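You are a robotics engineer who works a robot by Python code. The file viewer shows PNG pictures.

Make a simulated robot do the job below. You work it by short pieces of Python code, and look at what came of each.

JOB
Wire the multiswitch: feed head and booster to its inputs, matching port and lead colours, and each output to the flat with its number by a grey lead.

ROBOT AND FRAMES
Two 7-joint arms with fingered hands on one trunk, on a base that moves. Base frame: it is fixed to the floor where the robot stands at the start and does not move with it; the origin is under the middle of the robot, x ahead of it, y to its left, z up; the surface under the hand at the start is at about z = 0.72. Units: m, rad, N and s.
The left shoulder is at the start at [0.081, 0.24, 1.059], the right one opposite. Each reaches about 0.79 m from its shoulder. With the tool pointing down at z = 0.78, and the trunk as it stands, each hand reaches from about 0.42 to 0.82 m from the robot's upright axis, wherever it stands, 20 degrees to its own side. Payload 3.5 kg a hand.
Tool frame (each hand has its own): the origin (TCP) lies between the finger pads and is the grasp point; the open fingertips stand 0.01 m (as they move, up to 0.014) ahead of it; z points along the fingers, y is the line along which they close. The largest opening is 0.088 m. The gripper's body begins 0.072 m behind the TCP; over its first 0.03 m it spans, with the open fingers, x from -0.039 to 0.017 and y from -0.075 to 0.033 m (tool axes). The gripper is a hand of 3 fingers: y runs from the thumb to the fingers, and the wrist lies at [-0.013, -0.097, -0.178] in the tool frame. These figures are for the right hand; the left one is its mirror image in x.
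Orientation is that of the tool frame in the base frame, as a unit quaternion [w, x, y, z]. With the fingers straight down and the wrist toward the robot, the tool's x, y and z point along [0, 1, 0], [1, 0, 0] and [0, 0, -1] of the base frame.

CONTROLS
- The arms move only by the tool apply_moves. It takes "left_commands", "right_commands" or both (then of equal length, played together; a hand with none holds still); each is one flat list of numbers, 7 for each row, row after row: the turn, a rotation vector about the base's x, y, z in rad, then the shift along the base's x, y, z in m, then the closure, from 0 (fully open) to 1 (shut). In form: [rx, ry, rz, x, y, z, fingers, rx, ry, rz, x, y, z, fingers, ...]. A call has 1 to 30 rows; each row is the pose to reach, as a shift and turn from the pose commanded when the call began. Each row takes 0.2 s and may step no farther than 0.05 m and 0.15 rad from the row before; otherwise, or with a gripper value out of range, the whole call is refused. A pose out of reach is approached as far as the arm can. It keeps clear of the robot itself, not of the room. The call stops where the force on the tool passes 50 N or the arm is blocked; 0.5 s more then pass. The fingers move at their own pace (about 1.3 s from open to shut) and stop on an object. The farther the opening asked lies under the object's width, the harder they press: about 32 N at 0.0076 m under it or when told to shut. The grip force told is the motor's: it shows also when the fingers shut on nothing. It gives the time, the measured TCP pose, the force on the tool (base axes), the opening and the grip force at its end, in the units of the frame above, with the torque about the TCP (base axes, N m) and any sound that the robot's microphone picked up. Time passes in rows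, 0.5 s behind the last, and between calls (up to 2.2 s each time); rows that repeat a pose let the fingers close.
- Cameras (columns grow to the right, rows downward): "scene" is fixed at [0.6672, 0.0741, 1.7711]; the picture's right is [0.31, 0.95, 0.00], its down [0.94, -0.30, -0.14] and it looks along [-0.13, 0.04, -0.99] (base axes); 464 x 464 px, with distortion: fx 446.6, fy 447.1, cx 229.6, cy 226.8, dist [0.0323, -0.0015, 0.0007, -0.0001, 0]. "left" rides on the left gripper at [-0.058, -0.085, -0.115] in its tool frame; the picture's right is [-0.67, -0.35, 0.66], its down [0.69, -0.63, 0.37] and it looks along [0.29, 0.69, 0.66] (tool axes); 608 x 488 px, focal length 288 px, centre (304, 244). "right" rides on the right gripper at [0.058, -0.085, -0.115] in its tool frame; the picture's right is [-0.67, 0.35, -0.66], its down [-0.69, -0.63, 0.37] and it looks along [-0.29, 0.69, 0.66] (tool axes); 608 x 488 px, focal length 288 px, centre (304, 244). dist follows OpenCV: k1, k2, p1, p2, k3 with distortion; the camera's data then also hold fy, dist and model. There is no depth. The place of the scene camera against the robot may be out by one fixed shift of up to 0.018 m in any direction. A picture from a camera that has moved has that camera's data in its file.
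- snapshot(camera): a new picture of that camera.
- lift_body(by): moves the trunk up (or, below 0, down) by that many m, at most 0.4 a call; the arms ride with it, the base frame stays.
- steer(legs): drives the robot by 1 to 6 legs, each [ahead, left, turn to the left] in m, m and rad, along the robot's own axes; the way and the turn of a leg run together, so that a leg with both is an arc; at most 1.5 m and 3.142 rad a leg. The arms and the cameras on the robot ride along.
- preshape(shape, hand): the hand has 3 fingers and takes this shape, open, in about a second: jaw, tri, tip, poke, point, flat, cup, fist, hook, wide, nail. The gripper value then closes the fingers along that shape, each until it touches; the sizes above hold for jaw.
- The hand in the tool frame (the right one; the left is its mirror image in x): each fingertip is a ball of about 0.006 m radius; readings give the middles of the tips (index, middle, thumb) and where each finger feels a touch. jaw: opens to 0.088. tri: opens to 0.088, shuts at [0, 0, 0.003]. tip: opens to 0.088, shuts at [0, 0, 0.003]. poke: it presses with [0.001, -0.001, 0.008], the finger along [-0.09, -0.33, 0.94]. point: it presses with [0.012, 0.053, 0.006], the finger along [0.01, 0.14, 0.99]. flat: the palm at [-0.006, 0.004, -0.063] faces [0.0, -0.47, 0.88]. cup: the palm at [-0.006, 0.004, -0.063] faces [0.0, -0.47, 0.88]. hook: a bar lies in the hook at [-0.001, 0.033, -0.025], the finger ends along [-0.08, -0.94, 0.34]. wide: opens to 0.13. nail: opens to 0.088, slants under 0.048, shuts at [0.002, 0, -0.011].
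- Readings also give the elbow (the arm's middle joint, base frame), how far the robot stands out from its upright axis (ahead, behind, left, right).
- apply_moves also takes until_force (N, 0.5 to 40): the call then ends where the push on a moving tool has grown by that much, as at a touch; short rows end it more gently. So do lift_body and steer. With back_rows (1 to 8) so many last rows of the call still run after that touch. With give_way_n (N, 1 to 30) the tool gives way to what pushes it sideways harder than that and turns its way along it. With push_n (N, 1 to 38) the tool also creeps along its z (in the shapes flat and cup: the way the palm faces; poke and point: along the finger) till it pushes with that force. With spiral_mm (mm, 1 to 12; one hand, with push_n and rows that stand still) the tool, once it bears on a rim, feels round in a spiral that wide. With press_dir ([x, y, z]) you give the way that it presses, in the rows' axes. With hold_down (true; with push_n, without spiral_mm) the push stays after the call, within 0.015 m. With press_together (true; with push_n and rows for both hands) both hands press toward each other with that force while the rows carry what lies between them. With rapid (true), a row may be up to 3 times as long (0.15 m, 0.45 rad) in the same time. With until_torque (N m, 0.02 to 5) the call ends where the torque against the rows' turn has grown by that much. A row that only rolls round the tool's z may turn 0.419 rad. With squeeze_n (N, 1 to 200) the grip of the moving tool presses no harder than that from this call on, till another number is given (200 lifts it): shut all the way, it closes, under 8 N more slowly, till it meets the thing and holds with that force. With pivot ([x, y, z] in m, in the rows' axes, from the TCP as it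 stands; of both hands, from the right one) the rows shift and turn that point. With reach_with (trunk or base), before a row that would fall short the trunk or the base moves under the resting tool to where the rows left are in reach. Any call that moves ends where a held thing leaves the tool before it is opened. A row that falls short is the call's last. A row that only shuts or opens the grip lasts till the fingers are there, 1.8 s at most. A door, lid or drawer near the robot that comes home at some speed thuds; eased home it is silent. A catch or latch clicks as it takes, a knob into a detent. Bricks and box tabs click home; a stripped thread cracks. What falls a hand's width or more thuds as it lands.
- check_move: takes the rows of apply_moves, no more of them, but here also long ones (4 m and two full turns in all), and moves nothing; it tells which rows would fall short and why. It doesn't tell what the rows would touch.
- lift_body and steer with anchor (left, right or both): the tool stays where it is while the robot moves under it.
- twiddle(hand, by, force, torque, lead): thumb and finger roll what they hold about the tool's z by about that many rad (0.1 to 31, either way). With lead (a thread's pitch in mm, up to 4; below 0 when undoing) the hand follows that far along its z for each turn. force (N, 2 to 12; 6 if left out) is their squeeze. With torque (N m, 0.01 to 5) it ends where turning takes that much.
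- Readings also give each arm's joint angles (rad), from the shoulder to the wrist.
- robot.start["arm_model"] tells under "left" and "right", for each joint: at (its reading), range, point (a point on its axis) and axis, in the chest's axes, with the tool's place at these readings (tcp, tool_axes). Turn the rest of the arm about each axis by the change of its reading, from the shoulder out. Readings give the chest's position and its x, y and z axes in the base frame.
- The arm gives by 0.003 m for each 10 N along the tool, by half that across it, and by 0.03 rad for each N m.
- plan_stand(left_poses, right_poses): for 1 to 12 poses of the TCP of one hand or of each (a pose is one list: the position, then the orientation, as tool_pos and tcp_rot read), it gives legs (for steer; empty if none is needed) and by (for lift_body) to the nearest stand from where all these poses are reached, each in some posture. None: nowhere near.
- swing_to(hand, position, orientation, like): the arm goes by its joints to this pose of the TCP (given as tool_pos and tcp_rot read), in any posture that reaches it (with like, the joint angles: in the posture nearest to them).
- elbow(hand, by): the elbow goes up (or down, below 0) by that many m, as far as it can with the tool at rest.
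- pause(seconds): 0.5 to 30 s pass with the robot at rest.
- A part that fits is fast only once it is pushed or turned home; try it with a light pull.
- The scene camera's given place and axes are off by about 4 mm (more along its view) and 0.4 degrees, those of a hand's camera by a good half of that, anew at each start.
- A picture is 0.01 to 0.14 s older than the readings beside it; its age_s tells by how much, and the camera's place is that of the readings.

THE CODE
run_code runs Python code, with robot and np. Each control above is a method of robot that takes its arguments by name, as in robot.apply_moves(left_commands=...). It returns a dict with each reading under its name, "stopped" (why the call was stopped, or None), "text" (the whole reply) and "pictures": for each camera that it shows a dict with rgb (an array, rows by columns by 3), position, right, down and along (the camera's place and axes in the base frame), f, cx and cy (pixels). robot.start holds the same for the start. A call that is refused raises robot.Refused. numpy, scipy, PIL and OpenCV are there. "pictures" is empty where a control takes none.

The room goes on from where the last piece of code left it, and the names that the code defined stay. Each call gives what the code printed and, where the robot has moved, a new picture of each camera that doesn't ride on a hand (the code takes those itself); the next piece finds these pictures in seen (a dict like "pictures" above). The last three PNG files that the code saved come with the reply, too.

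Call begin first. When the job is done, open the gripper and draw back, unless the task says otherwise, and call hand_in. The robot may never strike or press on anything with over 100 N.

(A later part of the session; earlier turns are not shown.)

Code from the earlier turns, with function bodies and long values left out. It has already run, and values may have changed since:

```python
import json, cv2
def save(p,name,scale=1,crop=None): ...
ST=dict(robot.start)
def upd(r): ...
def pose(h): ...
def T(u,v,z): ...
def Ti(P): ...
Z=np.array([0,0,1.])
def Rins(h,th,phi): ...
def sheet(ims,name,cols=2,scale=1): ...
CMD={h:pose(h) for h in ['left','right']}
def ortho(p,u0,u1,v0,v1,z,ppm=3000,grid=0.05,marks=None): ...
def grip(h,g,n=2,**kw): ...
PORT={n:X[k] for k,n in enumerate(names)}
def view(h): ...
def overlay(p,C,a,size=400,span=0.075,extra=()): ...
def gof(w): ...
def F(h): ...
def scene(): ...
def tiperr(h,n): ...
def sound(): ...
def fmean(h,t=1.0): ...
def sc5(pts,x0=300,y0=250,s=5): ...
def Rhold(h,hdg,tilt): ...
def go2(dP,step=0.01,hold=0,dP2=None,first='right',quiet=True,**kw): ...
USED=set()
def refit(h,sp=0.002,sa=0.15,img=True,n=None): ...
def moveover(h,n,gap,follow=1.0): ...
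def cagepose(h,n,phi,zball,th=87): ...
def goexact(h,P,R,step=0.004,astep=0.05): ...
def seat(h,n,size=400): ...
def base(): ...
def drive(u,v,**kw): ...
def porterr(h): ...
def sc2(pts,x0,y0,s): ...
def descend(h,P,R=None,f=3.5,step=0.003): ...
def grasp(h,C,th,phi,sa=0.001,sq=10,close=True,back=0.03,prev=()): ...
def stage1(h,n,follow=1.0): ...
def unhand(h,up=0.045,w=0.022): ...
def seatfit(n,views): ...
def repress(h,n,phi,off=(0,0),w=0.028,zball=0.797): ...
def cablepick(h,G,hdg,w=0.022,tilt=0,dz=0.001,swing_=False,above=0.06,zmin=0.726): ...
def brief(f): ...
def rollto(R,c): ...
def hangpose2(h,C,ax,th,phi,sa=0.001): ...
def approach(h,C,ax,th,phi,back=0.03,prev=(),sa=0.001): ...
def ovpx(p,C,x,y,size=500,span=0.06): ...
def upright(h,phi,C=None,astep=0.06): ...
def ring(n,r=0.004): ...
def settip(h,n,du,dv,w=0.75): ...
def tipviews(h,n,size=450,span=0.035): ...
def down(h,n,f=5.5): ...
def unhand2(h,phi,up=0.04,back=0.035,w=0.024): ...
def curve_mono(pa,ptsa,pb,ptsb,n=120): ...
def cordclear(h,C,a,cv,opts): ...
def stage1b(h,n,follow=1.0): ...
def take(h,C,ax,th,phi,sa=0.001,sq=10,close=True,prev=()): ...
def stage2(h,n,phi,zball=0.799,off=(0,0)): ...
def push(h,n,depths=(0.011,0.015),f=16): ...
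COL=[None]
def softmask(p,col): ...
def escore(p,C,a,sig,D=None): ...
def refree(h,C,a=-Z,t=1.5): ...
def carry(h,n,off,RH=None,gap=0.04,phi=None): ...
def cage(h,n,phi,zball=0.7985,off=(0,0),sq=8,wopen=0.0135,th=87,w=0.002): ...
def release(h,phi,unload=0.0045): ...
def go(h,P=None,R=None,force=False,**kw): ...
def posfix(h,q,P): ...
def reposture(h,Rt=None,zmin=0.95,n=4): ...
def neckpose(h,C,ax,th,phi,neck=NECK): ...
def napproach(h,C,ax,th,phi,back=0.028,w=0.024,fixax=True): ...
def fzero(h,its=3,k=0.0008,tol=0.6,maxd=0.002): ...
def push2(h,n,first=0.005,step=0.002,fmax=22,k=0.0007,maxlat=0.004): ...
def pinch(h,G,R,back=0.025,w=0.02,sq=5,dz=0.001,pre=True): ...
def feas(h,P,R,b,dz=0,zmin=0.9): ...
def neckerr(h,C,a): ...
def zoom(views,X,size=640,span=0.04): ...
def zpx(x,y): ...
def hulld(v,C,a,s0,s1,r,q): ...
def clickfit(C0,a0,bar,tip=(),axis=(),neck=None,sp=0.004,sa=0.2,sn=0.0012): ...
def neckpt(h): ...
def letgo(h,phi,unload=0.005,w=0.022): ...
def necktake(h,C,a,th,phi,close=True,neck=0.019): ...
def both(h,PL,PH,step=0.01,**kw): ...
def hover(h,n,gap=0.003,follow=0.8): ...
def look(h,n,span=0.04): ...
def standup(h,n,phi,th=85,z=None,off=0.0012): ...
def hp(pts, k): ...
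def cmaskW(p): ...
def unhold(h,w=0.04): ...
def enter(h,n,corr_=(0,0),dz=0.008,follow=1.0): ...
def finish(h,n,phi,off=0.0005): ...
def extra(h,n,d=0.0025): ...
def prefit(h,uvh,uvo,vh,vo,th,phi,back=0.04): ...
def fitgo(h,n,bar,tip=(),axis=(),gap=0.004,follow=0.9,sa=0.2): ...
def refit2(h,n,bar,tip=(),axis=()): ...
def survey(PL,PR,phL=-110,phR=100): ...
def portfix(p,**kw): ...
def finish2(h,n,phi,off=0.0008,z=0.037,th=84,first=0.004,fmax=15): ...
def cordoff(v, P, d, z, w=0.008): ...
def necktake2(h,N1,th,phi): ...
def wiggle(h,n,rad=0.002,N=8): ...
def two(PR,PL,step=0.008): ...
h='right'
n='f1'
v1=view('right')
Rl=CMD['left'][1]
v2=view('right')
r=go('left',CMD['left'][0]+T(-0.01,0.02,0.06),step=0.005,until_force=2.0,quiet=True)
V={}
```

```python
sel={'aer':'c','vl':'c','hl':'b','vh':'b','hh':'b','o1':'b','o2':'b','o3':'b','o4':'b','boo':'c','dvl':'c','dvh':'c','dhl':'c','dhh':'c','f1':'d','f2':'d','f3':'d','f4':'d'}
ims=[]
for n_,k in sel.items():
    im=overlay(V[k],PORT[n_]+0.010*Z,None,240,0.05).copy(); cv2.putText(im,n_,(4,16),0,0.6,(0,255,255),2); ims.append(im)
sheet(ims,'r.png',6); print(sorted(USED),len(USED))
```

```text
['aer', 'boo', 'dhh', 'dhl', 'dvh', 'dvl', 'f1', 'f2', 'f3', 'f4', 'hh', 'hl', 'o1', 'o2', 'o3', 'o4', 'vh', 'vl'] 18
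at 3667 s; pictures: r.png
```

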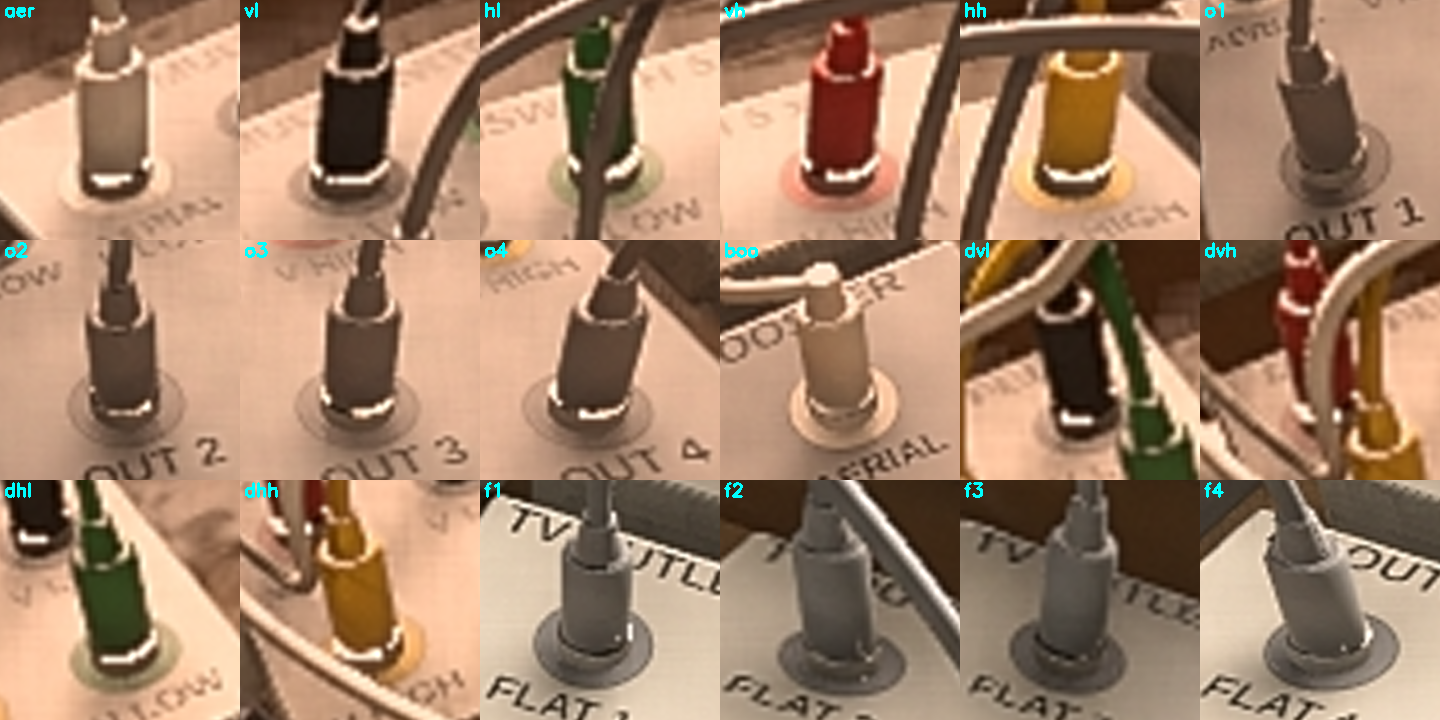

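```python
go('right',T(0.86,-0.31,0.85),Rins('right',62,76),step=0.012,quiet=True,until_force=3); V['e']=view('right')
go('right',T(0.92,-0.32,0.85),Rins('right',60,90),step=0.012,quiet=True,until_force=3); V['f']=view('right')
COL[0]=None
ims=[]
for n_ in ('f1','f2','f3','f4'):
    seatfit(n_,[V['d'],V['e'],V['f']])
for k in 'ef':
    for n_ in ('f1','f2','f3','f4'):
        im=overlay(V[k],PORT[n_]+0.008*Z,None,340,0.04).copy(); cv2.putText(im,n_,(4,16),0,0.6,(0,255,255),2); ims.append(im)
sheet(ims,'r.png',4)
```

```text
f1 centre over socket [ 0.2  0.5 11.1] tilt 4.9 4.8
f2 centre over socket [-0.5  0.5 12.6] tilt 1.7 4.7
f3 centre over socket [-0.  0. 13.] tilt 4.5 4.5
f4 centre over socket [ 0.4  0.  12.7] tilt 1.0 4.2
at 3675 s; pictures: scene, r.png
```

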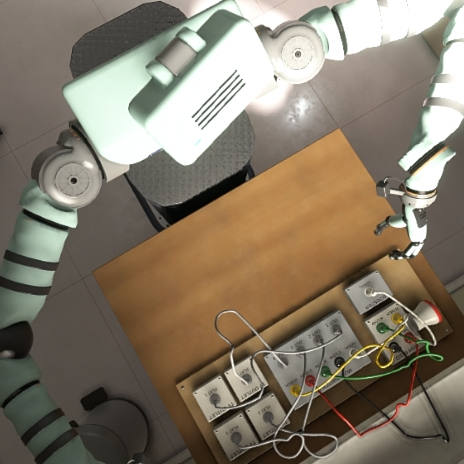

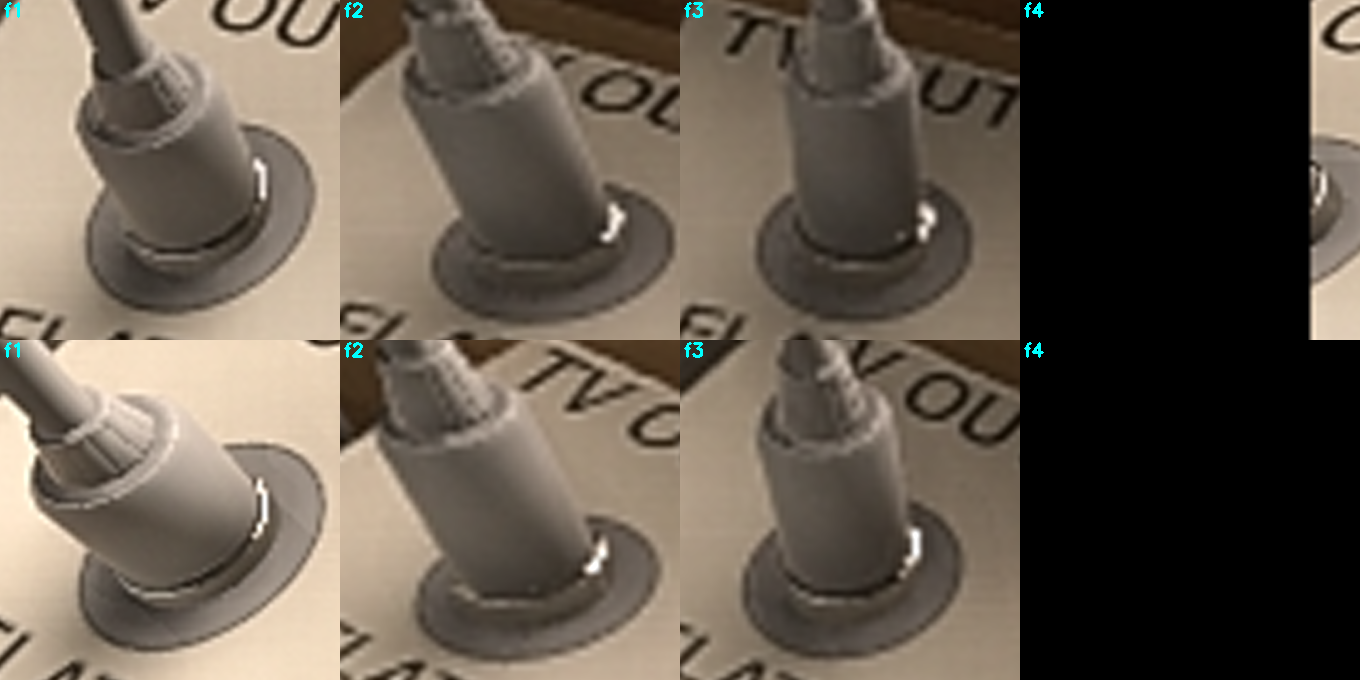

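```python
go('right',T(0.84,-0.33,0.93),Rins('right',68,85),step=0.015,quiet=True)
go('right',T(0.74,-0.30,1.0),Rins('right',72,88),step=0.02,quiet=True)
go('left',T(0.72,0.30,1.0),Rins('left',72,-92),step=0.02,quiet=True)
drive(0.04,0.02)
grip('left',0.0,n=4,squeeze_n=200); grip('right',0.0,n=4,squeeze_n=200)
upd(robot.pause(seconds=5)); print(sound(),F('left'),F('right'),ST['left_gripper_width'],ST['right_gripper_width'],Ti(pose('left')[0]),Ti(pose('right')[0]))
vS=scene(); save(ortho(vS,0.66,1.10,-0.33,0.38,0.78,ppm=1700,grid=0),'o.png')
sheet([view('left'),view('right')],'r.png',2)
```

```text
base [0.0416 0.0212 0.221 ] None
[] [-0.9 -0.1 -0.7] [ 0.2 -0.3 -0.3] 0.0825 0.0826 [0.553  0.3025 0.9996] [ 0.5723 -0.2995  1.0007]
at 3701 s; pictures: scene, o.png, r.png
```

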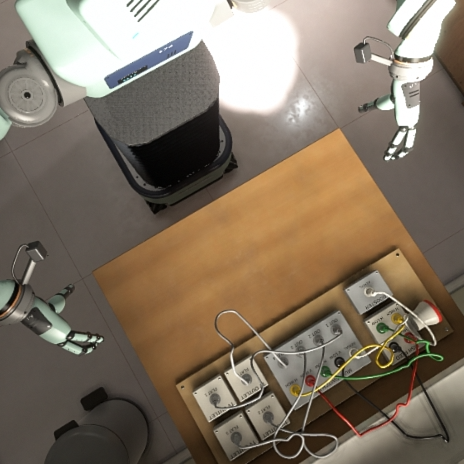

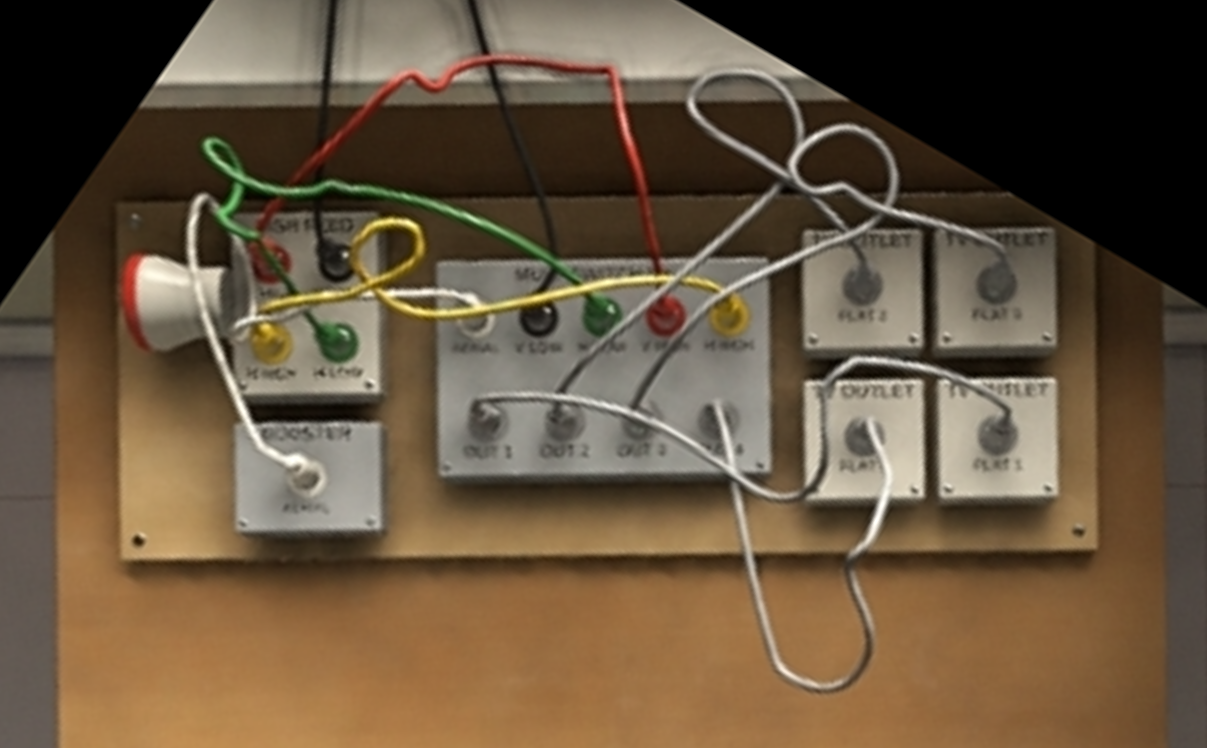

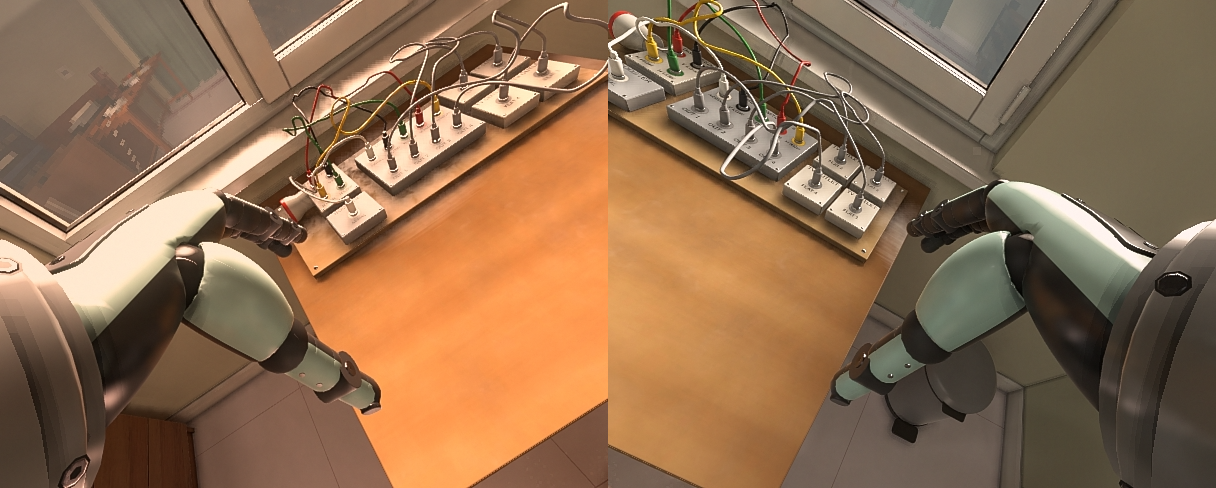

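Request:
hand_in()

```text
Handed in.
```

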